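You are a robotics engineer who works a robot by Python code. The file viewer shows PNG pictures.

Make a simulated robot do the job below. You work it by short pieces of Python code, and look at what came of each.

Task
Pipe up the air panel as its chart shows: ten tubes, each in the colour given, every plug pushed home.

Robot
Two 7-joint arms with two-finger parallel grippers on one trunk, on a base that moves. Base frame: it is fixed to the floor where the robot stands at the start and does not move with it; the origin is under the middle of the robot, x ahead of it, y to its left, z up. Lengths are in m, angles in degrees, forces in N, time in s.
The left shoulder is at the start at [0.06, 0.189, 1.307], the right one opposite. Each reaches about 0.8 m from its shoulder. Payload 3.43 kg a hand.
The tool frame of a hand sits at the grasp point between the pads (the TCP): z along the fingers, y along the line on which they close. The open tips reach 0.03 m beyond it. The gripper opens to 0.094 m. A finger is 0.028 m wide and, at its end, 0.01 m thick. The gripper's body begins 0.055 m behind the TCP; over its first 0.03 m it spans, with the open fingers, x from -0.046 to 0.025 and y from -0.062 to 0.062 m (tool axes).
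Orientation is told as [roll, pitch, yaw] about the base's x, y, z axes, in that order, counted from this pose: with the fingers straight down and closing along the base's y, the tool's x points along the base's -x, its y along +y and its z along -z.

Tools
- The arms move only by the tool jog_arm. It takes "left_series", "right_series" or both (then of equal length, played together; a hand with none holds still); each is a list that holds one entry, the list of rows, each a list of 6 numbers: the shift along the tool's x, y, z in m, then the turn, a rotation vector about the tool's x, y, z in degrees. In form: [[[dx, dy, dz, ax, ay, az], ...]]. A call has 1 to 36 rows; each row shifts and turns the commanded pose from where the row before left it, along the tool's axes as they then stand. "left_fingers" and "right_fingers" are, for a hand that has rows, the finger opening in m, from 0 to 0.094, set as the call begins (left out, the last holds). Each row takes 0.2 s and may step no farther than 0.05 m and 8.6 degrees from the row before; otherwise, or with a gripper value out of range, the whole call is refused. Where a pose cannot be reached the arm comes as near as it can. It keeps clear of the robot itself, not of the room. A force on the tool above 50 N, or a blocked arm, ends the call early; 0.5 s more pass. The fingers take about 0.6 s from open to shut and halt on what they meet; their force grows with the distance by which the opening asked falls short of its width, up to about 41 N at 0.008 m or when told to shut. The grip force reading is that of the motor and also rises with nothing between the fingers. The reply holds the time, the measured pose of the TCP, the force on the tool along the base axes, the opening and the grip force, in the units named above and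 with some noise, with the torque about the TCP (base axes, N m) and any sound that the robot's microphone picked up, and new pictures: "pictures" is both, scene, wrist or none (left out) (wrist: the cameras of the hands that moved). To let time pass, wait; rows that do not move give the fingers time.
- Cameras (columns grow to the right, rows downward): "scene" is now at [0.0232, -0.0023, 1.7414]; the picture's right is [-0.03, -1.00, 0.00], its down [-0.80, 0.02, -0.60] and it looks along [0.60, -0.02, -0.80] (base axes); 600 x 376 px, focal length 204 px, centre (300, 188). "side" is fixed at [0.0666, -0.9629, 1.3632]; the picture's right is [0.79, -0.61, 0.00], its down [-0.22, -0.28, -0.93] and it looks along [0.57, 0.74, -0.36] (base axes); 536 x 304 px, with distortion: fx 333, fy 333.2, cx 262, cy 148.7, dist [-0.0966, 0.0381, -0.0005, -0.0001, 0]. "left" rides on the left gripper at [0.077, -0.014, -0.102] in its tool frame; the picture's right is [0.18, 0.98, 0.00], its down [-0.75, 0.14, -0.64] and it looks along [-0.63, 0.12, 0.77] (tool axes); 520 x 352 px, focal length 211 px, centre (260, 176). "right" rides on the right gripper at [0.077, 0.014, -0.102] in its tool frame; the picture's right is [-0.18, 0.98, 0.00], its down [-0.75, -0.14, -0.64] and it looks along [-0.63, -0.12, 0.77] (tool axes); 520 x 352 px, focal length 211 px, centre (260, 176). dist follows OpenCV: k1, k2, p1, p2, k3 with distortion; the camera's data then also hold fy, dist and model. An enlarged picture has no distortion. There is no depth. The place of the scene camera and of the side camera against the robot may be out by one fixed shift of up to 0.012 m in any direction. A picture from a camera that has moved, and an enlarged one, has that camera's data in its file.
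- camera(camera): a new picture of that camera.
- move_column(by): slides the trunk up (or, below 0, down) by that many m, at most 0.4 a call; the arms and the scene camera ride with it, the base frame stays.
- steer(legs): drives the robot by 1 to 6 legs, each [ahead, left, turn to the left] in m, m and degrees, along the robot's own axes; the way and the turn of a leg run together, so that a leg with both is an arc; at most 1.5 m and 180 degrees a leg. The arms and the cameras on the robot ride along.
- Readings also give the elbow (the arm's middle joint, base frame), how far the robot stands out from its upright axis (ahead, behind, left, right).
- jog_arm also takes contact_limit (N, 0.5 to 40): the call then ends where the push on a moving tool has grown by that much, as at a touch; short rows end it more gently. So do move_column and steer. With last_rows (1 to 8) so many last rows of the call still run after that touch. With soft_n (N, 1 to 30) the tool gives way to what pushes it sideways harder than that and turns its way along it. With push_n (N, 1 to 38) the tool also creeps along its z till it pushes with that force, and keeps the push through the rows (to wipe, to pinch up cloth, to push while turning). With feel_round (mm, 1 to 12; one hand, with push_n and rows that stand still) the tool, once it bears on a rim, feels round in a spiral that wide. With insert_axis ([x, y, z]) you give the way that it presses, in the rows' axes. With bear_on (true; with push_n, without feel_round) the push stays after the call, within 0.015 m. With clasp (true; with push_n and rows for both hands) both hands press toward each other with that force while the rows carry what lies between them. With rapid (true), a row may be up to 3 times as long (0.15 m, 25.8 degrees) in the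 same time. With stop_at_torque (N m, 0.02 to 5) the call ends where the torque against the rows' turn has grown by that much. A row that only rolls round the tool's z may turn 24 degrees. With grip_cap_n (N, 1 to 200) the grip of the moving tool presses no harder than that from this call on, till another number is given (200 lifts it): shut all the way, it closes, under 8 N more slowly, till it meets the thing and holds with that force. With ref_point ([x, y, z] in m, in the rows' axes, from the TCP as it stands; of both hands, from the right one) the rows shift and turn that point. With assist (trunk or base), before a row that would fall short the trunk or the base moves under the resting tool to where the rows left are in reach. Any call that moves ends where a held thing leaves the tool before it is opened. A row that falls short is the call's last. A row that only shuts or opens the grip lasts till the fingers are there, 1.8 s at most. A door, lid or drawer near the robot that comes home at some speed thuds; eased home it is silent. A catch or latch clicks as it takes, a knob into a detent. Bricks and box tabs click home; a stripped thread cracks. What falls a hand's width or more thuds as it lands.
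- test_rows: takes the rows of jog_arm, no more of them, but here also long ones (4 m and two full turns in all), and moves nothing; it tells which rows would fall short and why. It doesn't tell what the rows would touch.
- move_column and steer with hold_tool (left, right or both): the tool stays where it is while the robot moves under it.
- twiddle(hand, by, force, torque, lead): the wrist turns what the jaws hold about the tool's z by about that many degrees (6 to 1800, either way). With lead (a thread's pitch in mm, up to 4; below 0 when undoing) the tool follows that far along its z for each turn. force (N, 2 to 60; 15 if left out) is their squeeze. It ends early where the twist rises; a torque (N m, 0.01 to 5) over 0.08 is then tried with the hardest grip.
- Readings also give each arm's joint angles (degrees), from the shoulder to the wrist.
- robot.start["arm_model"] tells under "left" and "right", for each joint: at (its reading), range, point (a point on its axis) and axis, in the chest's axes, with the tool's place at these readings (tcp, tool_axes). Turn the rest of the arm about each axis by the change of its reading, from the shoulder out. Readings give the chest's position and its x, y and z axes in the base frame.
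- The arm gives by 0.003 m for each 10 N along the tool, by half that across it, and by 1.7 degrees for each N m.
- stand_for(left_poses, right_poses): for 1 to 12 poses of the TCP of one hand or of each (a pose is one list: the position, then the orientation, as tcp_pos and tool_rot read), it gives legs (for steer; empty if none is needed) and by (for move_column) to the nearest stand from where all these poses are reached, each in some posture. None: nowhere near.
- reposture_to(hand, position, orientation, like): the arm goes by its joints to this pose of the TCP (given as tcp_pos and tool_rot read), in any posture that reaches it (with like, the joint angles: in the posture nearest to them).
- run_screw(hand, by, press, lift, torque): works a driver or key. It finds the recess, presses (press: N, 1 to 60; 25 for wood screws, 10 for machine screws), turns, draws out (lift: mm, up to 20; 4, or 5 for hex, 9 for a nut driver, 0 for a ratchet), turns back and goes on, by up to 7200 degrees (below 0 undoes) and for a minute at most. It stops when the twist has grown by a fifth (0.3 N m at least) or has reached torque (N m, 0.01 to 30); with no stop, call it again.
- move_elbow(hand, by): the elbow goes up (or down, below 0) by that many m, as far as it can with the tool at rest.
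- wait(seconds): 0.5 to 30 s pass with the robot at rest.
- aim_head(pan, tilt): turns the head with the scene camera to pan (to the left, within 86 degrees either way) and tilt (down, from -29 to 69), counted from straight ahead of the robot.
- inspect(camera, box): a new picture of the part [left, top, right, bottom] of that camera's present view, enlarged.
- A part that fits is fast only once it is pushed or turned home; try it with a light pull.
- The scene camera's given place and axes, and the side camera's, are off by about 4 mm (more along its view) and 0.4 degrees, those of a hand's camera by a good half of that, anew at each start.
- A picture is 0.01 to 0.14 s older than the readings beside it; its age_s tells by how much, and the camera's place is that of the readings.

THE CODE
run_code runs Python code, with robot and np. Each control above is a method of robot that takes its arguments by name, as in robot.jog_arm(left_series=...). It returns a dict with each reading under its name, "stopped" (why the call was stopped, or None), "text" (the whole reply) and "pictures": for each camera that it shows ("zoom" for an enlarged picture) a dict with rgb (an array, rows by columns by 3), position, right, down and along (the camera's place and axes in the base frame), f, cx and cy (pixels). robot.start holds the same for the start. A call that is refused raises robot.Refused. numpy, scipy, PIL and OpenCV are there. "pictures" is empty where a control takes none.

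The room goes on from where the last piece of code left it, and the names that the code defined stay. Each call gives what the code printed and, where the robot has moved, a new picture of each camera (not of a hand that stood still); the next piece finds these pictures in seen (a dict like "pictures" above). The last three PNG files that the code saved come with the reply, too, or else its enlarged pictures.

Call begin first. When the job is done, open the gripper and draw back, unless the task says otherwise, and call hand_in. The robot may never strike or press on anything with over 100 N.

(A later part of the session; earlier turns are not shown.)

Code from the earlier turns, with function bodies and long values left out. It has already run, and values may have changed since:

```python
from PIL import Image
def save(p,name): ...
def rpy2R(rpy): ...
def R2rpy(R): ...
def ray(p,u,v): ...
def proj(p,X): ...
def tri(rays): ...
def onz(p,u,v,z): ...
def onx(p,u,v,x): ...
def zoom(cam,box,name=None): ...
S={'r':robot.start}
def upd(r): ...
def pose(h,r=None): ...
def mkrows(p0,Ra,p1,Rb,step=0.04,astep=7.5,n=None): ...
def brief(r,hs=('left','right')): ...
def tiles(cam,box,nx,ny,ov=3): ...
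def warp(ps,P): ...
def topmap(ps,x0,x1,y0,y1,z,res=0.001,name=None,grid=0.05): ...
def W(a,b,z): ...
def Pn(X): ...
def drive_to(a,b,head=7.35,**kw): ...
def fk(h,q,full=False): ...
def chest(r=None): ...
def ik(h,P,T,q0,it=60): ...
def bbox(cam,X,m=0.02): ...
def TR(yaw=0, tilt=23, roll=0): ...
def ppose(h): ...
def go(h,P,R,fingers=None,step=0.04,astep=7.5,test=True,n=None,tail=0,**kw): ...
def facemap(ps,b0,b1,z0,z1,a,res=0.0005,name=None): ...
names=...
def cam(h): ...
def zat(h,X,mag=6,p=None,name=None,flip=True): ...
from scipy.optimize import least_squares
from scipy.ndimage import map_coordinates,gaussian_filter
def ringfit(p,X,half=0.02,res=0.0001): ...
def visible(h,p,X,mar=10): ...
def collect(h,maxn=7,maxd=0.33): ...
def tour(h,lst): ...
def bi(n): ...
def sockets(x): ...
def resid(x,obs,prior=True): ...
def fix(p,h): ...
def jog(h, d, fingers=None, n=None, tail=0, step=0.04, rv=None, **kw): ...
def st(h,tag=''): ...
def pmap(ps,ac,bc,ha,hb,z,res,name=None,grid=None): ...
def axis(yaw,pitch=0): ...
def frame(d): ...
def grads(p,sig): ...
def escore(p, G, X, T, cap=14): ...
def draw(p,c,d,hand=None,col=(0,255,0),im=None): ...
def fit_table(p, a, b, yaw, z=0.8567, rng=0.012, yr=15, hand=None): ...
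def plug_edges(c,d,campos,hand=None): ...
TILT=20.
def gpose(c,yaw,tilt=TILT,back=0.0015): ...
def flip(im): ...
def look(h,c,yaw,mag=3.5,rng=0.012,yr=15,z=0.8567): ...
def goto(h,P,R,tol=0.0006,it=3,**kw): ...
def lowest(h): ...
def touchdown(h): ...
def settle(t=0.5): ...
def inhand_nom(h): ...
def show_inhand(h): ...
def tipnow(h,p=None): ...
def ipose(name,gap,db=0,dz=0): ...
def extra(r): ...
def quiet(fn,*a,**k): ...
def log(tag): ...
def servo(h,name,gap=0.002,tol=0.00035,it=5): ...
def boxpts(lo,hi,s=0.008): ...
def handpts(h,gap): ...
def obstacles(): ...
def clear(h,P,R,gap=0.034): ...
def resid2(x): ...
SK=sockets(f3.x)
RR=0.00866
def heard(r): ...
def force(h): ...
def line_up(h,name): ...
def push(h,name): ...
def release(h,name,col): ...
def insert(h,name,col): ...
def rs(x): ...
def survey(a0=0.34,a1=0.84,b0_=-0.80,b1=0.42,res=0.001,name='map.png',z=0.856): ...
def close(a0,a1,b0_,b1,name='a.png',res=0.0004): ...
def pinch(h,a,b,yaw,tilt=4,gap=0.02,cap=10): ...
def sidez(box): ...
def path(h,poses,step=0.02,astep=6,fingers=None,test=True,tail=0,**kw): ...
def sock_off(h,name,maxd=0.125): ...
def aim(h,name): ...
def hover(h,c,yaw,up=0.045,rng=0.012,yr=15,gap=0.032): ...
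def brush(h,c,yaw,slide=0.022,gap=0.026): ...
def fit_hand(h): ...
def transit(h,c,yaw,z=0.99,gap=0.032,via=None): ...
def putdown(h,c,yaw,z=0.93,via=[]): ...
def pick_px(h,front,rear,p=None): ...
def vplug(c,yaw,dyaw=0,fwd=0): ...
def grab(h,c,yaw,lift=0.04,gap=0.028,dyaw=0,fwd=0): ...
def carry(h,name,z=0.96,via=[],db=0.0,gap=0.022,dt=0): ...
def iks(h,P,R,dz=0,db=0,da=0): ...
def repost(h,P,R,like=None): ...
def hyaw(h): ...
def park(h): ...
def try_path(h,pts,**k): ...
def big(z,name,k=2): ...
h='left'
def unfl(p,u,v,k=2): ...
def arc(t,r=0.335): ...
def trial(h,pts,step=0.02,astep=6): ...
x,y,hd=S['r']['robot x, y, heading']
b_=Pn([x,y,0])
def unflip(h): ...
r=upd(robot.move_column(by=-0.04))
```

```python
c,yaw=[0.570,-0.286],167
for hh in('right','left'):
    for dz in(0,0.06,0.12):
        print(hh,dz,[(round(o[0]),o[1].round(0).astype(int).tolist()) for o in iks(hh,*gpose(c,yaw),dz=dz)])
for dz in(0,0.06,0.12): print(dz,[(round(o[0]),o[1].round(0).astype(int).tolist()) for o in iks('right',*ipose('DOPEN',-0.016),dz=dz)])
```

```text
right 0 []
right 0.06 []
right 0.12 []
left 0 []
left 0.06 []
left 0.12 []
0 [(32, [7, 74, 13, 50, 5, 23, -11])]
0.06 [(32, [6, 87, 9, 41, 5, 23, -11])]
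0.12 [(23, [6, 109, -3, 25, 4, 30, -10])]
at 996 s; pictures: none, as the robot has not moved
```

```python
def vpose(c,yaw,flipd,s=-0.012):
    P=W(c[0],c[1],0.8805)+axis(yaw)*s;return P,TR(yaw+flipd,0)
def reorient(h,c,yaw,c2,yaw2,flipd,gap=0.026,lift=0.02,via=[]):
    P,R=vpose(c,yaw,flipd);assert clear(h,P,R,gap)>0.004
    go(h,P+[0,0,0.04],R,fingers=gap);settle()
    c,yaw,s,im=look(h,c,yaw);Image.fromarray(im).save('a.png');assert s>0.4
    P,R=vpose(c,yaw,flipd);go(h,P+[0,0,0.02],R);go(h,P+[0,0,0.008],R);zl=touchdown(h);print(zl)
    jog(h,[0,0,0.001],fingers=0.0,tail=5);st(h,'shut');assert 0.009<S['r'][h+'_finger_gap']<0.015
    P2,R2=vpose(c2,yaw2,flipd);assert clear(h,P2,R2,gap)>0.004
    path(h,[(P+[0,0,lift],R)]+via+[((P+P2)/2+[0,0,lift],TR((yaw+yaw2)/2+flipd,0)),(P2+[0,0,lift],R2),(P2+[0,0,0.007],R2)],step=0.012,astep=7)
    touchdown(h);settle(0.5);jog(h,[0,0,0.0005],fingers=0.026,tail=4);jog(h,[0,0,0.045],step=0.015);settle(1)
h='right'
P,R=vpose(c,yaw,-180)
path(h,[(W(0.50,-0.45,1.03),TR(-20,0)),(P+[0,0,0.1],R)],step=0.04,fingers=0.026)
reorient(h,c,yaw,[0.555,-0.305],80,-180)
c,yaw,s,im=look(h,[0.555,-0.305],80,rng=0.02,yr=20);Image.fromarray(im).save('b.png')
```

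```text
plug [ 0.5721 -0.2851  0.8567] 164.5 score 0.56
STOPPED: stopped in row 13 (right hand): the force on the tool changed by as much as was asked; the commanded pose now 
touch right [ 0.5842 -0.288   0.8796] [  0.    0.3 -15.8] F [-0.9  0.4 -0.6] gap 0.0256 gf 0.0 []
0.8495271077389374
shut right [ 0.5823 -0.288   0.8803] [  0.    0.3 -15.8] F [0.6 0.7 0.3] gap 0.0116 gf 41.0 []
STOPPED: stopped in row 10 (right hand): the force on the tool changed by as much as was asked; the commanded pose now 
touch right [ 0.5542 -0.3179  0.8812] [  0.    0.1 -99.8] F [ 0.4 -0.2  0.6] gap 0.0116 gf 41.4 []
plug [ 0.5558 -0.3093  0.8567] 80.5 score 0.66
at 1018 s; pictures: scene, right, side, a.png, b.png
```

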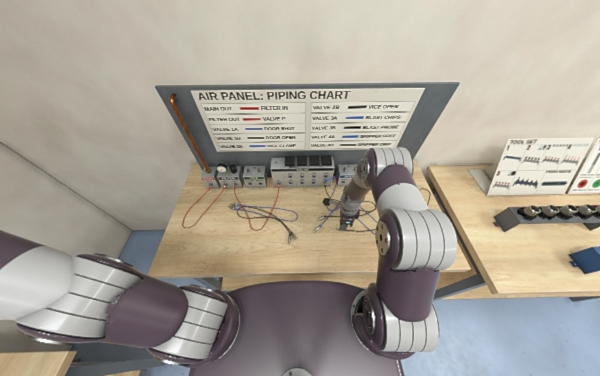

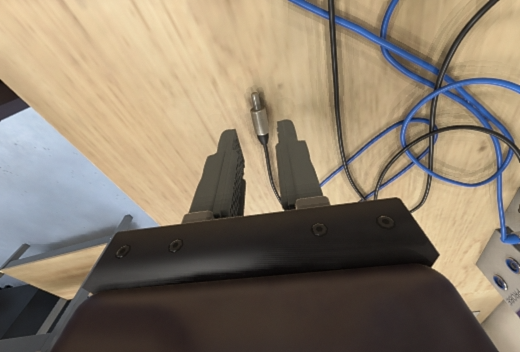

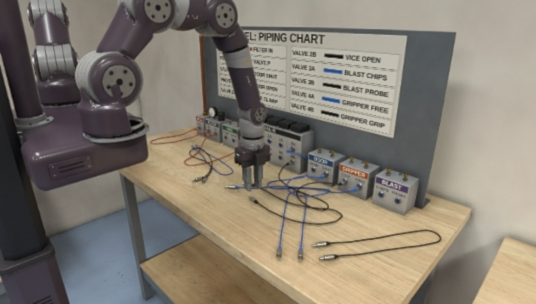

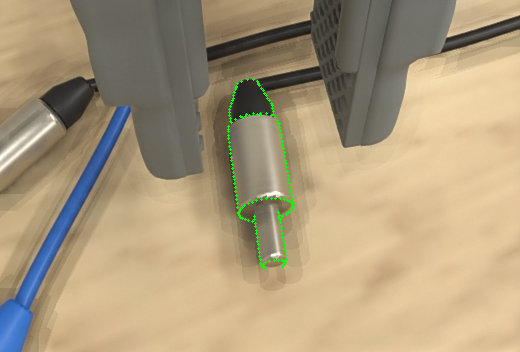

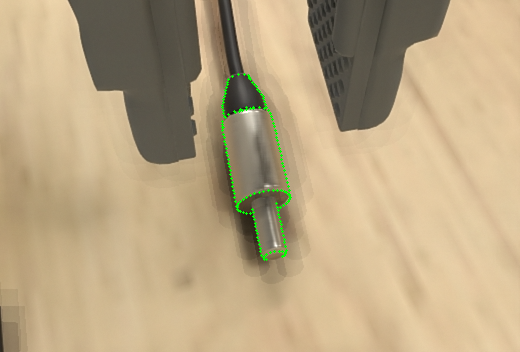

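```python
def carry(h,name,z=0.965,via=[],db=0.0,gap=0.012,dt=0):
    P,R=ipose(name,gap,db=db);R=TR(0,TILT+dt);P=P-np.array([0,0,0.038*np.radians(dt)])-axis(0)*0.027*np.radians(dt);q=Pn(P)
    r=path(h,via+[(W(0.705,q[1],max(z,q[2]+0.02)),R),(W(q[0]-0.004,q[1],max(z,q[2]+0.02)),R)],step=0.02,astep=7)
    settle();st(h,'above');im=fit_hand(h)
    go(h,P,R,step=0.01,contact_limit=5);settle();st(h,'before')
    im=fit_hand(h);e,n=aim(h,name);Image.fromarray(im).save('b.png')
P,R=gpose(c,yaw)
path(h,[(W(0.56,-0.33,0.97),TR(-60,0)),(W(0.56,-0.33,0.97),TR(20,3)),(P+[0,0,0.07],R)],step=0.04,astep=8)
c,yaw,s,im=hover(h,c,yaw);assert s>0.45
grab(h,c,yaw,lift=0.06)
carry(h,'DOPEN',via=[(W(0.60,-0.33,0.985),TR(30,15))])
z=zat('side',W(*SK['DOPEN']),name='c.png')
```

```text
clear 0.1562
hover right [ 0.5486 -0.333   0.9275] [ -0.3 -19.6  80.4] F [-0.6 -0.4 -0.5] gap 0.0315 gf 0.1 []
plug [ 0.554  -0.3077  0.8567] 80.3 score 0.59
plug [ 0.5542 -0.3101  0.8567] 80.3 score 0.61
STOPPED: stopped in row 10 (right hand): the force on the tool changed by as much as was asked; the commanded pose now 
touch right [ 0.5494 -0.3343  0.8833] [ -0.1 -20.1  80.4] F [ 0.   0.  -0.5] gap 0.0284 gf 0.1 []
lowest 0.8504
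fine [ 1.7 -1.   0.2] 0.62
shut right [ 0.5522 -0.333   0.8839] [  0.  -20.1  80.4] F [-1.3  0.4 -0.2] gap 0.0116 gf 41.0 []
lifted right [ 0.5527 -0.3347  0.9429] [ -0.  -20.   80.4] F [0.8 0.4 0.1] gap 0.0116 gf 40.5 []
inhand ax,lat,up(mm) [ 0.9 -0.1 -1.1] pitch,yaw [ 0.9 -0.1] score 0.76 tip off [ 0.9 -0.1 -0.6]
above right [ 0.7428 -0.3581  0.9657] [ -0.1 -19.7  -0. ] F [-0.4  0.1  0. ] gap 0.0116 gf 40.8 []
inhand ax,lat,up(mm) [-0.1 -0.3 -0.3] pitch,yaw [0.2 1.1] score 0.69 tip off [-0.1  0.3 -0.1]
before right [ 0.7473 -0.3597  0.9136] [  0.4 -20.1  -0.3] F [ 0.7  0.3 -0.4] gap 0.0116 gf 41.2 []
inhand ax,lat,up(mm) [-0.7 -0.1  0.3] pitch,yaw [-0.9  1. ] score 0.69 tip off [-0.7  0.4 -0.2]
rings [] off [0. 0. 0.]
to go (mm) [11.9  0.4  1.7] dir [ 1.     0.015 -0.013]
at 1041 s; pictures: scene, right, side, a.png, b.png, c.png
```

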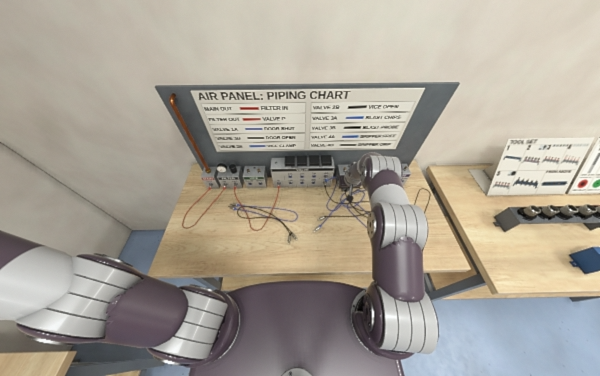

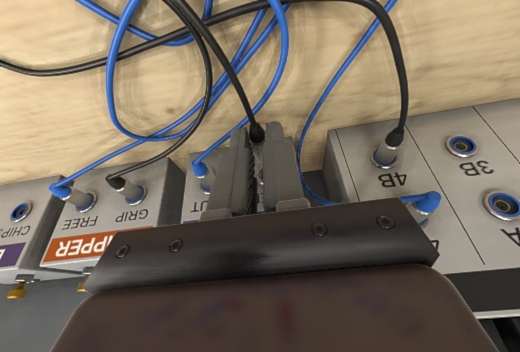

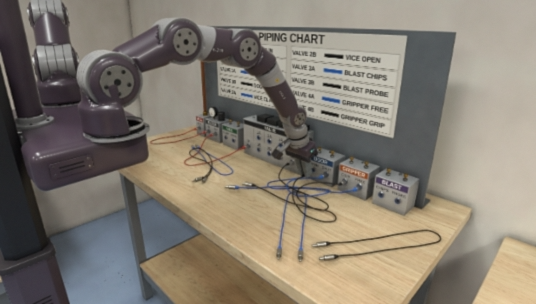

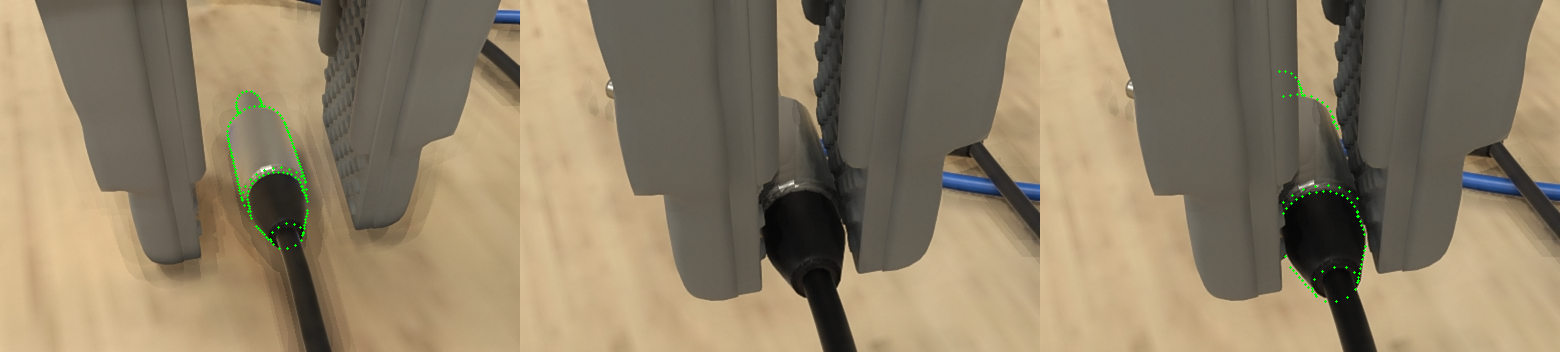

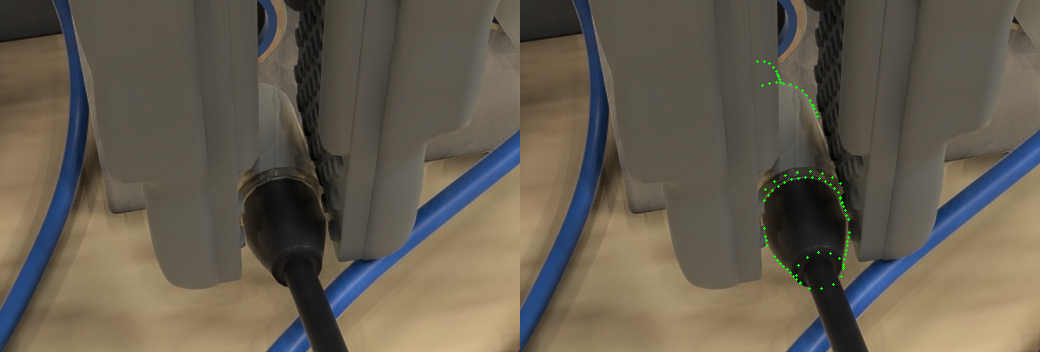

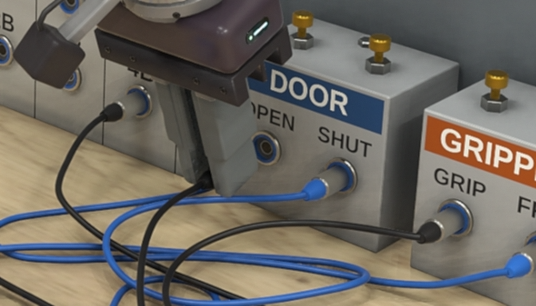

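```python
def arc_pts(p,X,half=0.014,res=0.0001,win=25):
    im=facemap([p],X[1]-half,X[1]+half,X[2]-half,X[2]+half,X[0],res).astype(float)
    bl=gaussian_filter((im[...,2]-im[...,0])/(im.sum(-1)+30),1.5);br=gaussian_filter(im.sum(-1)/3,1.5);c=half/res
    th=np.linspace(0,2*np.pi,90,endpoint=False);rs=np.arange(RR/res-win-14,RR/res+win+14,0.5)
    U=c+np.outer(np.cos(th),rs);V=c+np.outer(np.sin(th),rs)
    pr=map_coordinates(bl,[V,U],order=1);pb=map_coordinates(br,[V,U],order=1);g=np.gradient(pr,axis=1);g[:,:28]=0;g[:,-28:]=0;out=[]
    for i in range(90):
        j=g[i].argmin()
        if g[i,j]>-0.006:continue
        if pr[i,j-12]>0.12 and pr[i,j+12]<-0.02 and pb[i,j+12]>45:
            out.append([X[0],X[1]+half-U[i,j]*res,X[2]+half-V[i,j]*res])
    return np.array(out).reshape(-1,3)
def sock_off2(h,name,maxd=0.2):
    p=cam(h);pf=fix(p,h);D=[];K=[];Wt=[];used=[];o=Pn(pf['position'])
    for n in names:
        dist=np.linalg.norm(SK[n]-SK[name])
        if dist>maxd:continue
        u,v=proj(pf,W(*SK[n]))
        if not(12<u<508 and 12<v<208-(u-260)*(0.13 if h=='right' else -0.13)):continue
        z=fix(zat(h,W(*SK[n]),p=p),h);pts=arc_pts(z,SK[n])
        if len(pts)<8:continue
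        D+=list(pts-o);K+=[SK[n]]*len(pts);Wt+=[0.0001+0.002*dist]*len(pts);used+=[n]*len(pts)
    if len(D)<15:return np.zeros(3),0
    D,K,Wt,used=map(np.array,(D,K,Wt,used))
    def rr(x):
        Q=o+D*((K[:,0]+x[0]-o[0])/D[:,0])[:,None];return np.linalg.norm(Q[:,1:]-K[:,1:]-x[1:3],axis=1)-RR-x[3]
    def fn(x): return np.r_[rr(x)/Wt,x[0]/0.0009*2,x[1:3]/0.003,x[3]/0.0001]
    f=least_squares(fn,np.zeros(4),x_scale=0.001,loss='soft_l1');f=least_squares(fn,f.x,x_scale=0.001,loss='cauchy')
    ok=np.abs(rr(f.x))<0.0004;print('arcs',{n:(int(ok[used==n].sum()),int((used==n).sum())) for n in dict.fromkeys(used.tolist())},'off',(f.x*1000).round(2))
    return f.x[:3],int(ok.sum()//20)
def aim(h,name):
    off,n=sock_off2(h,name);tip,d=tipnow(h);e=SK[name]+off-tip
    print('to go (mm)',(e*1000).round(1),'dir',d.round(3));return e,n
print(sock_off(h,'DOPEN',maxd=0.26));aim(h,'DOPEN')
```

```text
rings [('3B', array([0.3, 0.1]), 8.73), ('CHIPS', array([-1.5,  0.2]), 8.85)] off [-0.7 -0.3  0.6]
(array([-0.0007, -0.0003,  0.0006]), 2)
arcs {'3B': (90, 90), '4B': (60, 60), 'DOPEN': (24, 24), 'DSHUT': (22, 22), 'GGRIP': (41, 41), 'GFREE': (40, 40)} off [-0.6  -0.24  0.51 -0.04]
to go (mm) [11.3  0.1  2.2] dir [ 1.     0.015 -0.013]
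at 1041 s; pictures: 2193_zoom.png, 2194_zoom.png, 2195_zoom.png
```

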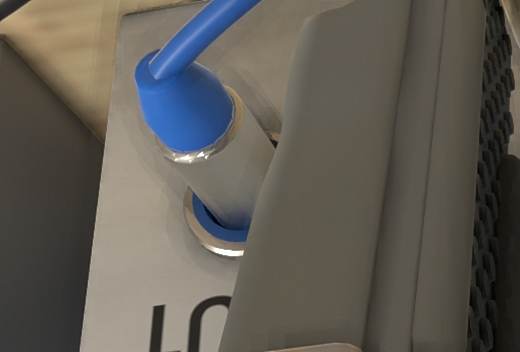

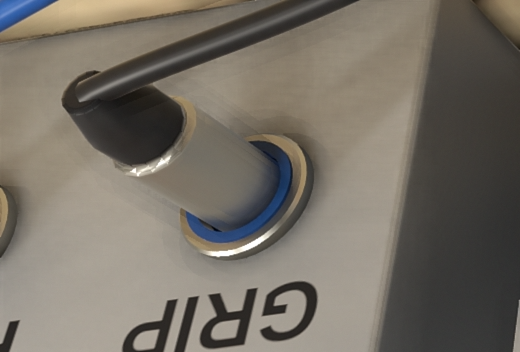

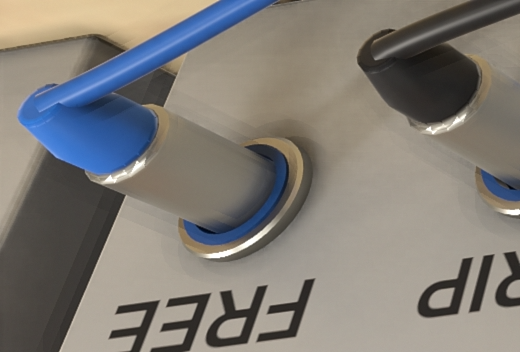

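```python
insert(h,'DOPEN','black')
park(h);settle()
im=survey(0.44,0.82,-0.64,0.0,0.0005,'a.png')
```

```text
aim [11.3  0.1  2.2] 13
aim [ 6.3 -0.7  0. ] 14
aim [ 2.7 -0.4  0.8] 14
aim [ 1.3 -0.1 -0.3] 15
2.7:(1,0,-0) 3.7:(0,-0,0) 4.1:(-4,0,2) 6.2:(-3,-2,0) 7.9:(-5,1,2) 9.3:(-3,0,0) 11.3:(-8,0,2) 11.8:(-10,0,2) 13.5:(-12,-2,3) 15.7:(-10,-2,3)['heard: snap'] 16.7:(-11,-1,4) 16.8:(-14,-1,3) 17.0:(-18,-0,4)
snap True depth [-14.8  -0.4   0.7] 14
pull -13.6 -7.5 -5.0 -3.4 -2.0 -0.3 4.8 depth [-14.8  -0.3   0.5] 13
[]
[]
off right [ 0.7528 -0.3599  0.9674] [  0.4 -20.1  -0.1] F [-0.3 -0.3  0.2] gap 0.0286 gf 0.1 []
at 1066 s; pictures: scene, right, side, c.png, a.png
```

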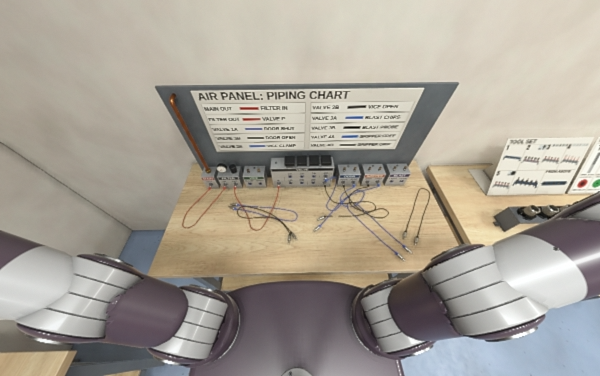

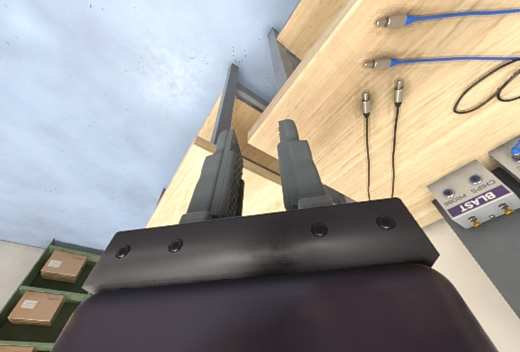

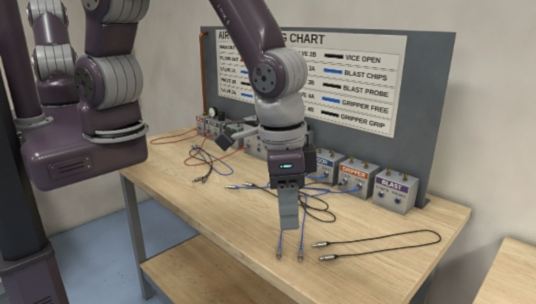

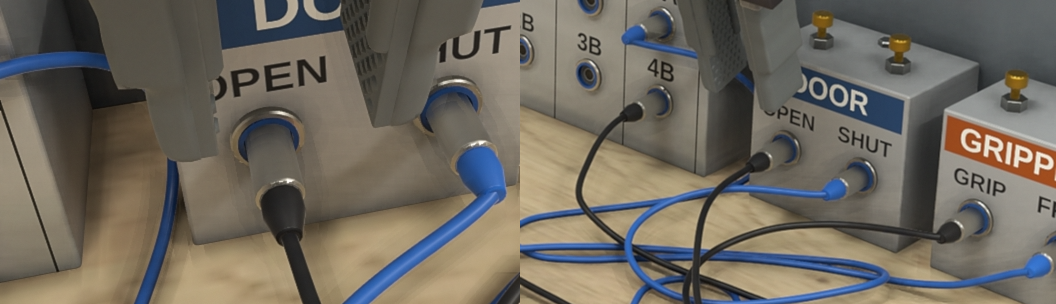

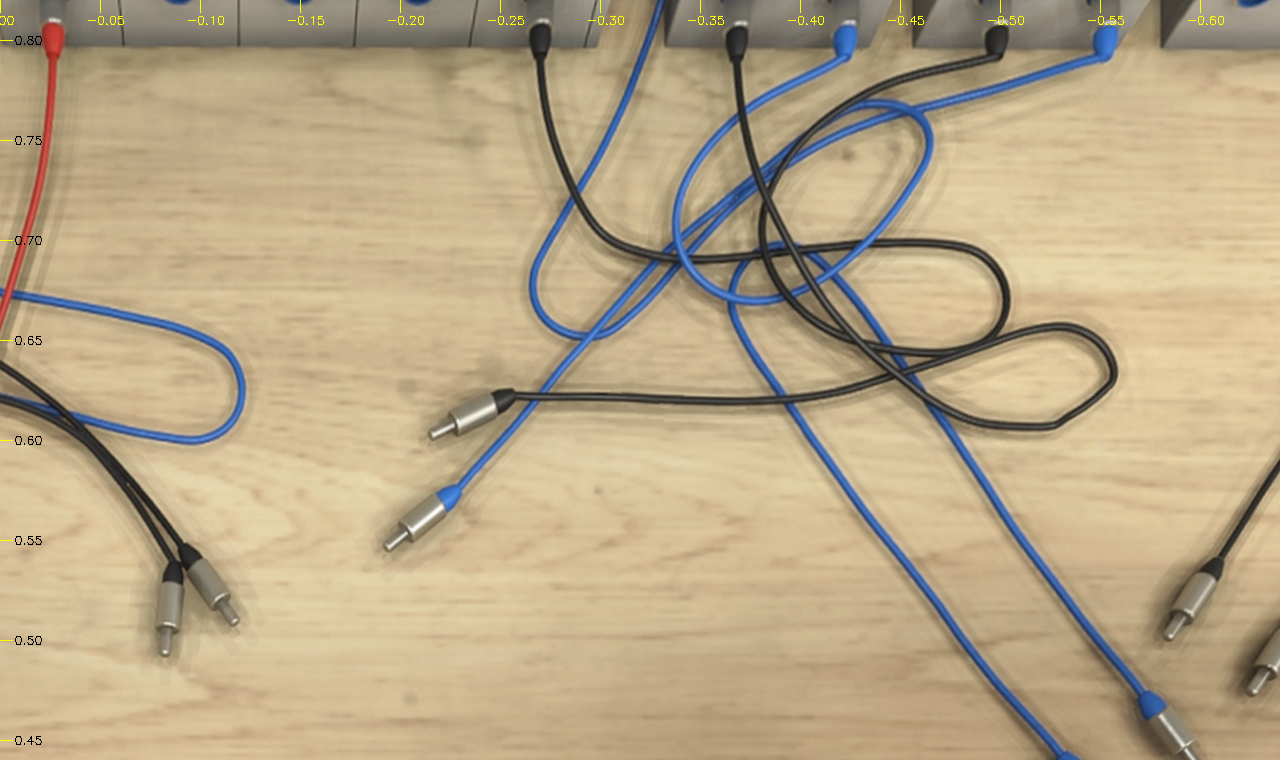

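```python
c,yaw=[0.607,-0.226],117
print([(round(o[0]),o[1].round(0).astype(int).tolist()) for o in iks(h,*gpose(c,yaw))])
transit(h,c,yaw,via=[(W(0.52,-0.40,1.05),TR(20,0))])
c,yaw,s,im=hover(h,c,yaw);assert s>0.45
grab(h,c,yaw,lift=0.02,gap=0.022,fwd=0.010)
putdown(h,[0.70,-0.155],62,z=0.905)
c,yaw,s,im=look(h,Pn(W(0.70,-0.155,0.8567)-axis(62)*0.01),62,rng=0.015);Image.fromarray(im).save('b.png')
```

```text
[(12, [1, 65, 26, 59, 27, 43, -140]), (10, [1, 85, -16, 86, -151, -39, 37])]
clear 0.0682
hover right [ 0.6187 -0.246   0.9299] [ -0.2 -20.1 117. ] F [-0.2 -0.2  0.9] gap 0.0314 gf 0.2 []
plug [ 0.6067 -0.2254  0.8567] 116.1 score 0.57
plug [ 0.6081 -0.228   0.8567] 116.0 score 0.5
STOPPED: stopped in row 6 (right hand): the force on the tool changed by as much as was asked; the commanded pose now l
touch right [ 0.6162 -0.2415  0.8851] [  0.  -20.  115.8] F [ 0.4 -0.1  1.2] gap 0.0225 gf 0.0 []
lowest 0.8521
fine [-1.2  1.7  0.2] 0.48
shut right [ 0.6148 -0.2444  0.8871] [  0.2 -20.  115.6] F [-0.9  0.   1.6] gap 0.0115 gf 40.9 []
lifted right [ 0.6142 -0.2441  0.9065] [  0.1 -20.  115.8] F [1.  0.6 0.1] gap 0.0114 gf 41.0 []
inhand ax,lat,up(mm) [-6.3  0.5 -1.6] pitch,yaw [2.1 1.7] score 0.46 tip off [-6.4  1.4 -0.3]
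STOPPED: stopped in row 4 (right hand): the force on the tool changed by as much as was asked; the commanded pose now l
touch right [ 0.6904 -0.178   0.8862] [  0.2 -19.8  62.1] F [0.7 0.4 0. ] gap 0.0113 gf 41.1 []
plug [ 0.6991 -0.16    0.8567] 64.7 score 0.54
at 1087 s; pictures: scene, right, side, a.png, b.png
```

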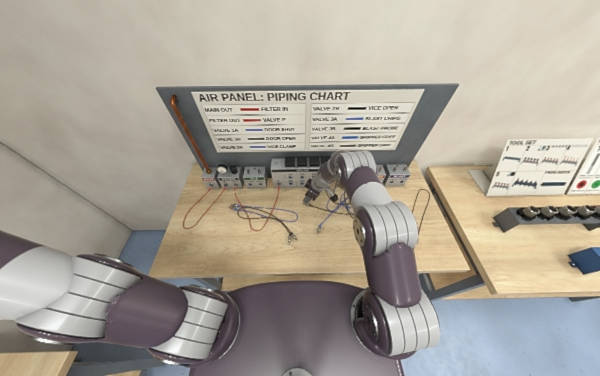

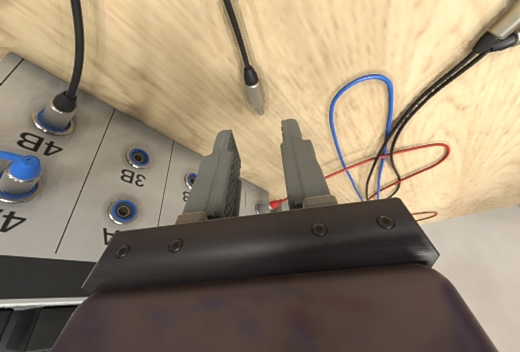

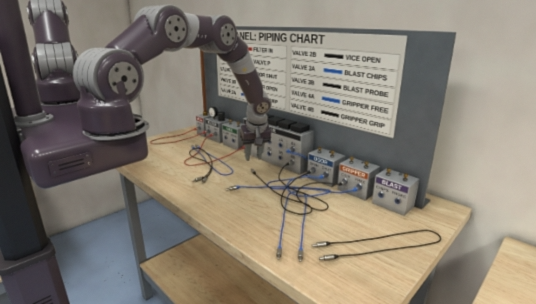

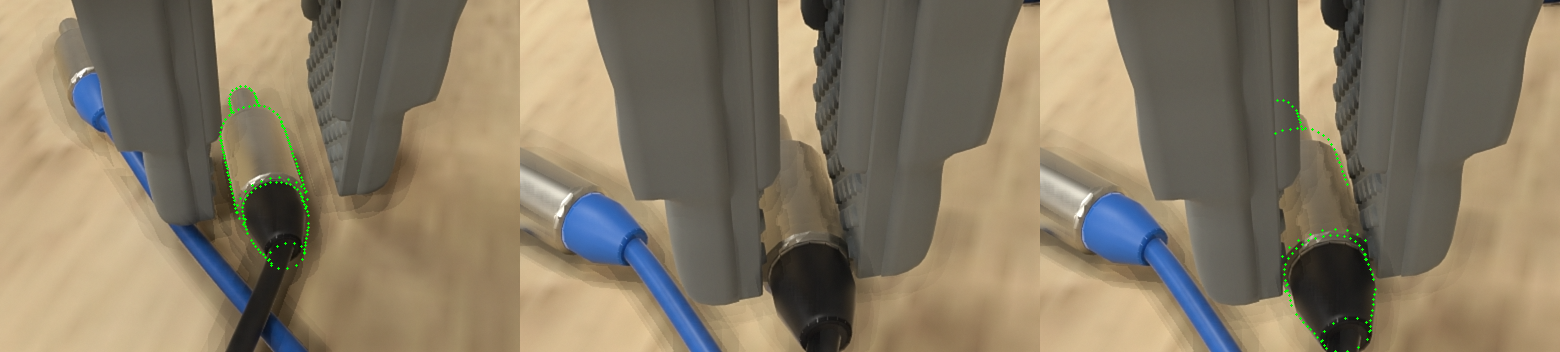

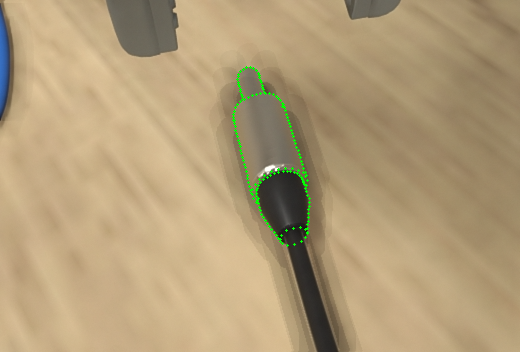

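```python
print([(round(o[0]),o[1].round(0).astype(int).tolist()) for o in iks(h,*ipose('1B',-0.016))])
grab(h,c,yaw,lift=0.045)
carry(h,'1B',z=0.93,via=[(W(0.68,-0.12,0.935),TR(25,20))])
assert np.linalg.norm(force(h))<2.5
insert(h,'1B','black')
```

```text
[(15, [-22, 91, 3, 28, -11, 40, 30])]
plug [ 0.6974 -0.1605  0.8567] 64.9 score 0.58
STOPPED: stopped in row 11 (right hand): the force on the tool changed by as much as was asked; the commanded pose now 
touch right [ 0.6894 -0.1802  0.8829] [ -0.1 -19.6  65.1] F [ 0.4 -0.2  0. ] gap 0.028 gf 0.1 []
lowest 0.8499
fine [-2.7 -0.2  0.2] 0.6
shut right [ 0.6871 -0.1821  0.8832] [ -0.2 -19.9  65.3] F [-0.2 -0.4  0.7] gap 0.0114 gf 41.1 []
lifted right [ 0.6867 -0.1823  0.9316] [ -0.2 -19.9  65.3] F [ 0.8 -0.1 -0.6] gap 0.0114 gf 41.3 []
inhand ax,lat,up(mm) [ 0.4 -0.1 -1.3] pitch,yaw [ 0.6 -0.1] score 0.78 tip off [ 0.4 -0.1 -1. ]
above right [ 0.7426 -0.0921  0.935 ] [ -0.2 -19.9   0.1] F [ 0.5 -0.2  0.4] gap 0.0114 gf 41.0 []
inhand ax,lat,up(mm) [ 0.3 -0.1 -1.3] pitch,yaw [ 0.2 -0.5] score 0.7 tip off [ 0.3 -0.4 -1.2]
before right [ 0.7497 -0.0904  0.9145] [  0.3 -20.2  -0. ] F [ 0.3 -0.1 -0.1] gap 0.0114 gf 40.7 []
inhand ax,lat,up(mm) [-0.1 -0.3 -0.8] pitch,yaw [-0.6  0.1] score 0.72 tip off [-0.1 -0.3 -1.1]
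arcs {'VOPEN': (90, 90), 'P': (62, 62), '1B': (32, 32), '2B': (90, 90), '3B': (90, 90), '4B': (44, 44)} off [ 0.2   0.64 -0.52 -0.04]
to go (mm) [10.3 -0.4  3.2] dir [ 1.     0.001 -0.006]
aim [10.3 -0.4  3.2] 20
aim [ 6.1  0.6 -0.3] 19
aim [ 2.  -0.9 -0.1] 19
aim [0.9 0.1 0.2] 19
3.1:(-1,-0,-1) 4.1:(-0,-0,-0) 7.2:(-2,-2,-1) 8.4:(-3,-3,-1) 10.6:(-4,-2,-1) 11.0:(-4,-2,0) 11.4:(-8,-3,-0) 13.1:(-10,-4,2) 12.6:(-12,-5,1) 17.5:(-11,-2,-0)['heard: snap'] 17.6:(-14,-4,3) 17.8:(-18,-3,3)
snap True depth [-15.7   0.2   0.7] 18
pull -11.7 -8.3 0.3 5.1 depth [-15.7   0.1   0.5] 18
[]
[]
off right [ 0.7579 -0.085   0.966 ] [ -0.1 -20.1  -0.1] F [-0.1 -0.1  0.4] gap 0.0285 gf 0.0 []
at 1121 s; pictures: scene, right, side, a.png, b.png, c.png
```

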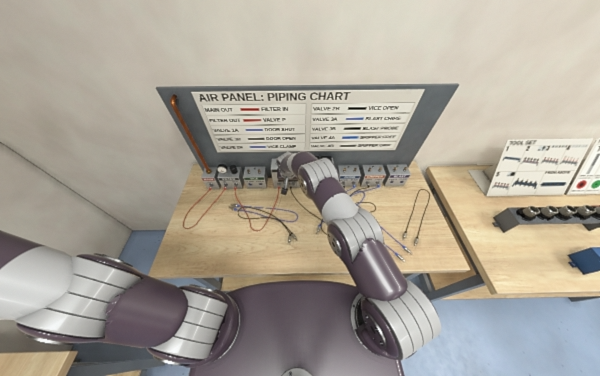

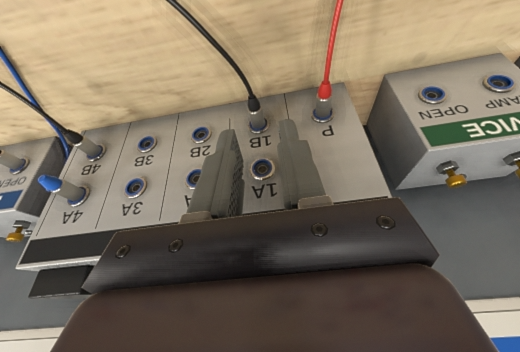

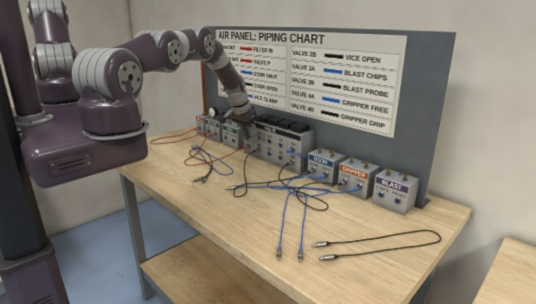

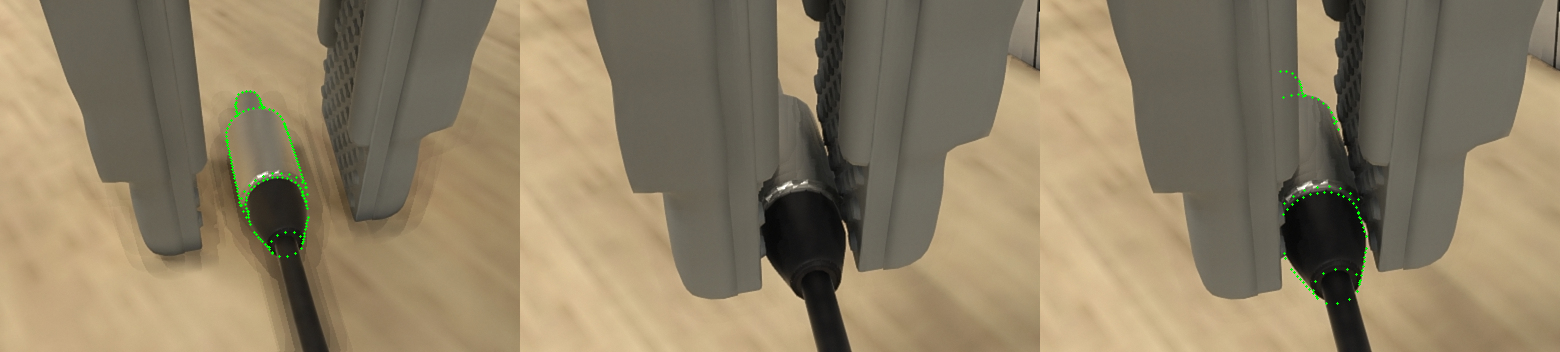

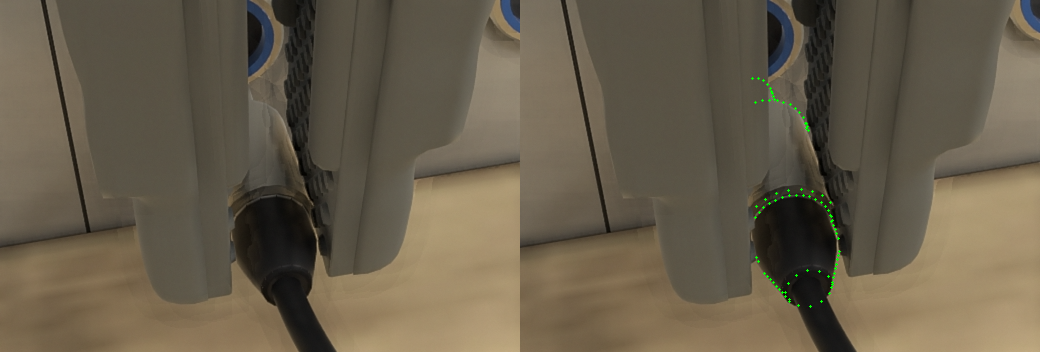

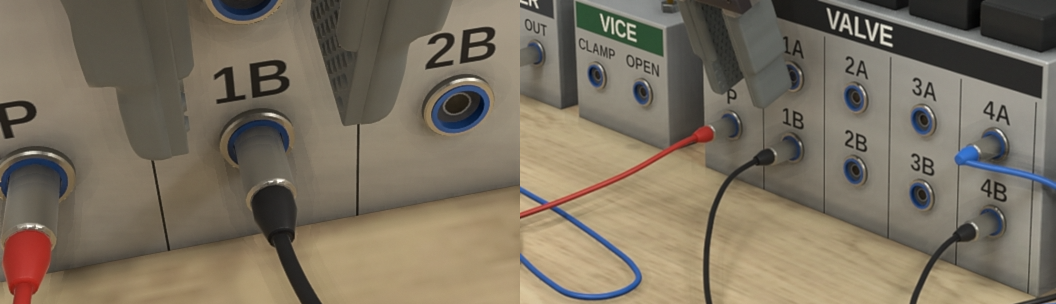

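```python
park(h);settle()
im=survey(0.45,0.82,-0.30,0.25,0.00045,'a.png')
for c_,y_ in[([0.516,-0.11],-142),([0.508,-0.083],175)]:
    for hh in('right','left'):
        for dz in(0,0.1):
            print(y_,hh,dz,[(round(o[0]),o[1].round(0).astype(int).tolist()) for o in iks(hh,*gpose(c_,y_),dz=dz)])
```

```text
-142 right 0 []
-142 right 0.1 []
-142 left 0 [(18, [-17, 59, 32, 67, 28, 37, -149]), (12, [-17, 81, -14, 97, -148, -32, 26])]
-142 left 0.1 [(19, [-17, 80, 28, 51, 28, 36, -150]), (12, [-17, 99, -14, 80, -148, -32, 26])]
175 right 0 [(7, [-27, 66, 25, 58, 14, 48, -159])]
175 right 0.1 [(6, [-27, 89, 19, 41, 14, 49, -159])]
175 left 0 [(2, [-22, 63, 28, 62, 8, 46, -170])]
175 left 0.1 [(2, [-22, 85, 23, 46, 8, 46, -170])]
at 1127 s; pictures: scene, right, side, a.png
```

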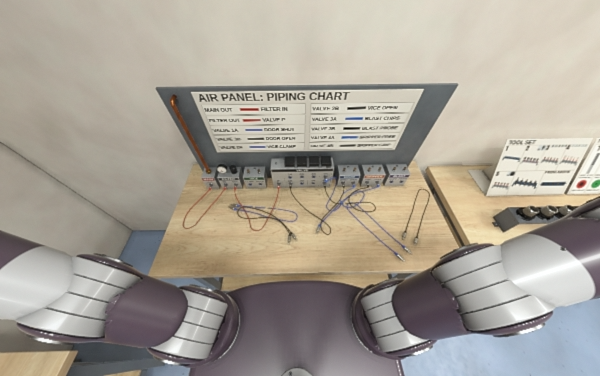

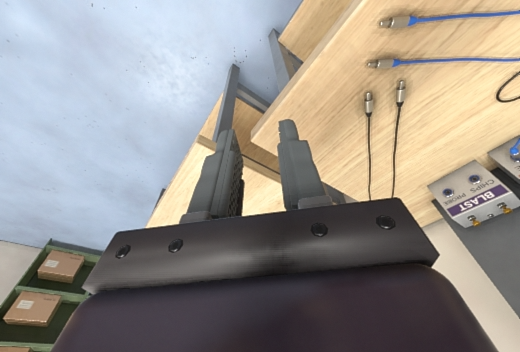

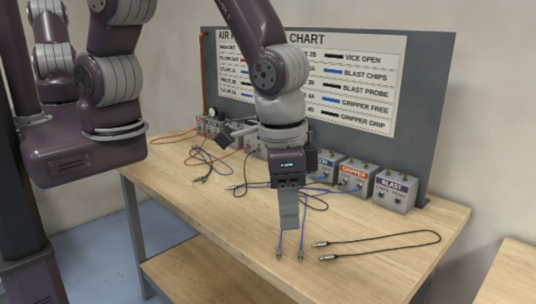

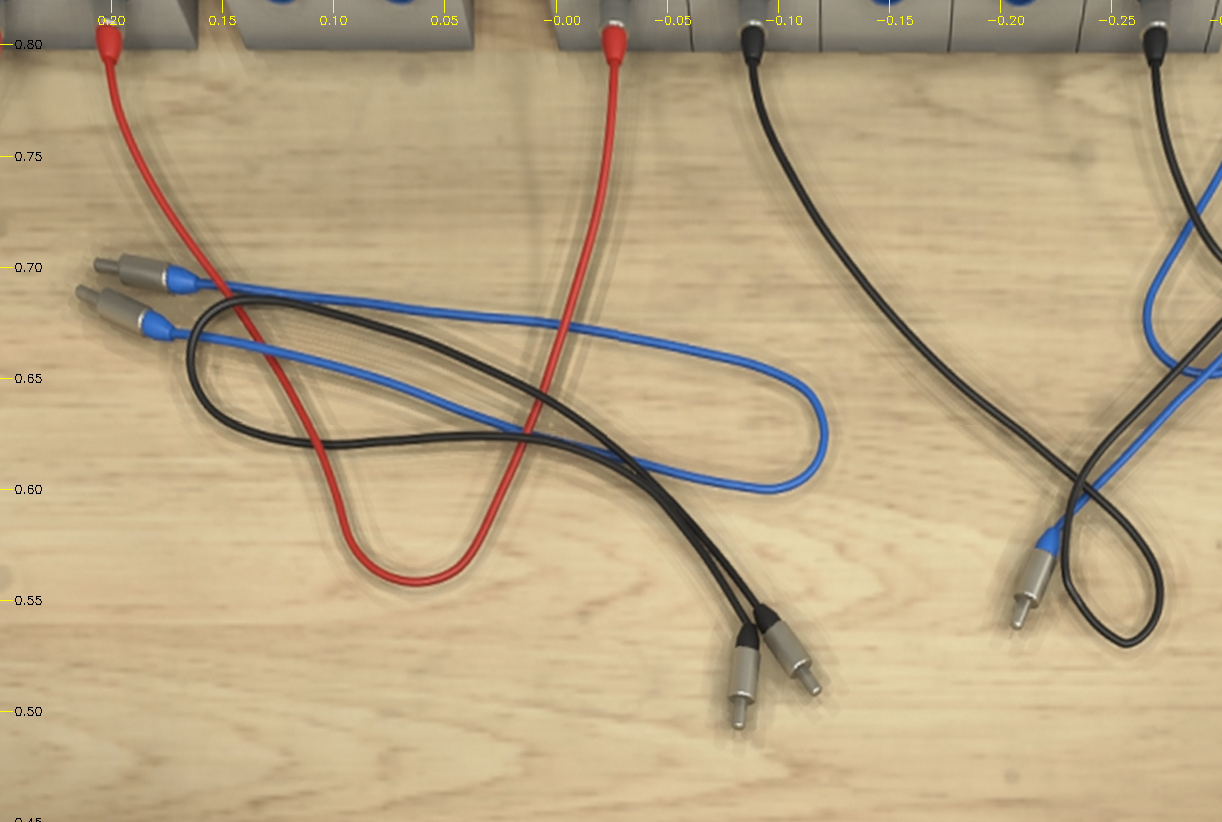

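```python
def reorient(h,c,yaw,c2,yaw2,flipd,gap=0.026,lift=0.02,via=[],s0=-0.012,side=0):
    P,R=vpose(c,yaw,flipd,s0);assert clear(h,P,R,gap)>0.004
    go(h,P+[0,0,0.04],R,fingers=max(gap,0.03));settle()
    c,yaw,s,im=look(h,c,yaw,rng=0.008,yr=12);Image.fromarray(im).save('a.png');assert s>0.4
    P,R=vpose(c,yaw,flipd,s0);P=P+frame(axis(yaw))[:,1]*side;go(h,P+[0,0,0.02],R,fingers=gap,tail=2)
    r=jog(h,[0,0,-0.026],step=0.0012,contact_limit=2.0);zl=lowest(h);print('lowest',zl)
    if zl>0.854:
        z=zat(h,W(*c),mag=3,name='a.png');raise RuntimeError('stopped high')
    jog(h,[0,0,0.001],fingers=0.0,tail=5);st(h,'shut');assert 0.009<S['r'][h+'_finger_gap']<0.015
    P2,R2=vpose(c2,yaw2,flipd,s0);assert clear(h,P2,R2,gap)>0.004
    path(h,[(P+[0,0,lift],R)]+via+[((P+P2)/2+[0,0,lift],TR((yaw+yaw2)/2+flipd,0)),(P2+[0,0,lift],R2),(P2+[0,0,0.007],R2)],step=0.012,astep=7)
    touchdown(h);settle(0.5);jog(h,[0,0,0.0005],fingers=0.026,tail=4);jog(h,[0,0,0.045],step=0.015);settle(1)
h='left';c,yaw=[0.517,-0.110],-142
P,R=vpose(c,yaw,180)
path(h,[(W(0.52,0.15,1.05),TR(30,-3)),(W(0.54,-0.05,1.0),TR(38,-3)),(P+[0,0,0.07],R)],step=0.04,fingers=0.03);brief(S['r'],[h])
reorient(h,c,yaw,[0.545,-0.155],-75,180,gap=0.019,s0=0.004,side=0.001)
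c,yaw,s,im=look(h,[0.545,-0.155],-75,rng=0.02,yr=20);Image.fromarray(im).save('b.png');brief(S['r'],[h])
```

```text
left [ 0.5333 -0.0348  0.9463] [ 0.4  0.  45.4] F [0.7, 0.2, 0.0] gap 0.0303 gf 0.1 q [-27.5, 56.3, 3.1, 107.1, -0.1, 13.7, 65.3]
plug [ 0.5176 -0.1121  0.8567] -145.3 score 0.49
STOPPED: stopped in row 22 (left hand): the force on the tool changed by as much as was asked; the commanded pose now l
lowest 0.8493004112325772
shut left [ 0.5133 -0.1161  0.8795] [ 0.4  0.  34.4] F [-0.8  0.1 -0.6] gap 0.0111 gf 40.9 []
STOPPED: stopped in row 12 (left hand): the force on the tool changed by as much as was asked; the commanded pose now l
touch left [ 0.5459 -0.1565  0.8813] [ -0.2   0.3 105. ] F [-0.1  0.3 -0.4] gap 0.0114 gf 40.9 []
plug [ 0.5395 -0.1525  0.8567] -92.6 score 0.63
left [ 0.5618 -0.0872  0.926 ] [ -0.1   0.3 112.3] F [-1.1, 0.3, -0.2] gap 0.0263 gf 0.0 q [-32.8, 62.9, 3.4, 93.5, 0.4, 19.9, 137.3]
at 1150 s; pictures: scene, left, side, a.png, b.png
```

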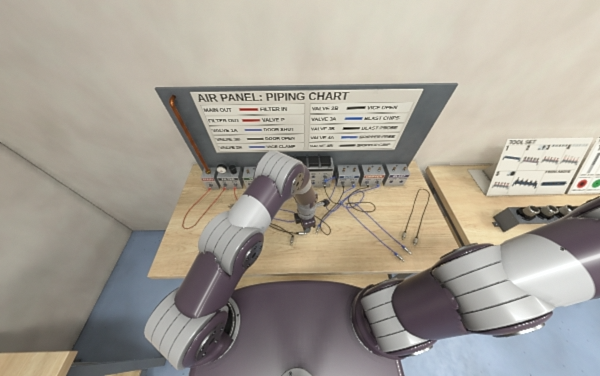

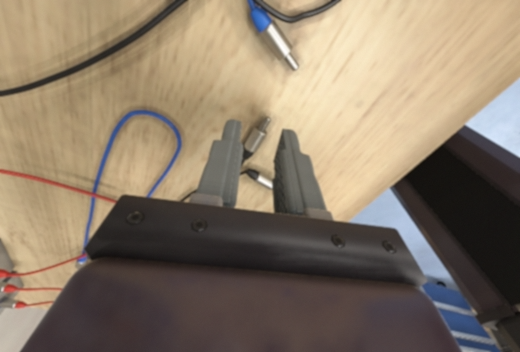

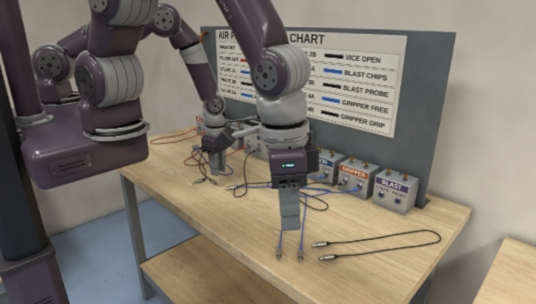

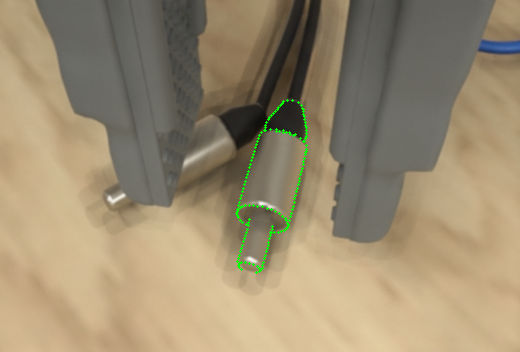

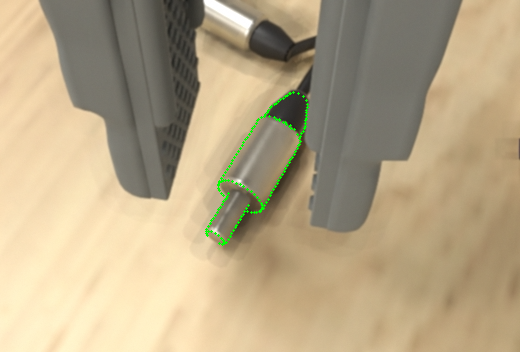

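```python
P,R=gpose(c,yaw)
path(h,[(W(0.55,-0.14,0.97),TR(70,0)),(W(0.55,-0.13,0.97),TR(-20,-3)),(W(0.545,-0.13,0.96),TR(-80,3)),(P+[0,0,0.06],R)],step=0.04,astep=8)
c,yaw,s,im=hover(h,c,yaw);assert s>0.45;brief(S['r'],[h])
grab(h,c,yaw,lift=0.06)
carry(h,'2B',z=0.955,via=[(W(0.60,-0.14,0.97),TR(-40,18))])
z=zat('side',W(*SK['2B']),name='c.png')
```

```text
clear 0.1633
hover left [ 0.5402 -0.1275  0.9298] [ -0.1 -19.8 -92.6] F [-0.   0.4  0.3] gap 0.0315 gf 0.1 []
plug [ 0.54   -0.1505  0.8567] -93.2 score 0.48
left [ 0.5521 -0.0573  0.9298] [ -0.1 -19.8 -85.2] F [-0.1, 0.4, 0.3] gap 0.0315 gf 0.1 q [-20.3, 47.6, 28.5, 89.1, 66.5, 20.7, -136.6]
plug [ 0.5396 -0.1504  0.8567] -93.6 score 0.48
STOPPED: stopped in row 11 (left hand): the force on the tool changed by as much as was asked; the commanded pose now l
touch left [ 0.5402 -0.1237  0.8836] [ -0.4 -20.2 -93.5] F [-0.6 -0.1  0.3] gap 0.0273 gf 0.1 []
lowest 0.8506
fine [2.  0.1 0.2] 0.5
shut left [ 0.5395 -0.1261  0.882 ] [ -0.3 -20.1 -93.4] F [-0.4 -0.   2.6] gap 0.0111 gf 41.1 []
lifted left [ 0.5378 -0.1271  0.9429] [ -0.3 -20.1 -93.4] F [ 0.1 -0.6 -0.2] gap 0.0111 gf 41.3 []
inhand ax,lat,up(mm) [-0.3 -1.4 -0.3] pitch,yaw [-1.3 -0.1] score 0.62 tip off [-0.3 -1.4 -1.1]
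above left [ 0.7463 -0.1493  0.9527] [  0.  -20.2   0.1] F [-0.1  0.4 -1.4] gap 0.011 gf 40.9 []
inhand ax,lat,up(mm) [-0.  -0.5 -1.4] pitch,yaw [-2.4  0.3] score 0.64 tip off [-0.  -0.4 -2.8]
before left [ 0.7489 -0.1459  0.9185] [  0.  -20.2   0.1] F [-0.4  1.2  0.1] gap 0.011 gf 40.5 []
inhand ax,lat,up(mm) [-0.1 -0.6 -1.4] pitch,yaw [-2.2  0.7] score 0.72 tip off [-0.1 -0.2 -2.7]
arcs {'P': (59, 59), '1B': (47, 59), '2B': (13, 13), '3B': (90, 90), '4B': (55, 55)} off [-0.04  0.13  0.04 -0.12]
to go (mm) [12.  -3.   0.4] dir [ 0.999  0.012 -0.035]
at 1173 s; pictures: scene, left, side, a.png, b.png, c.png
```

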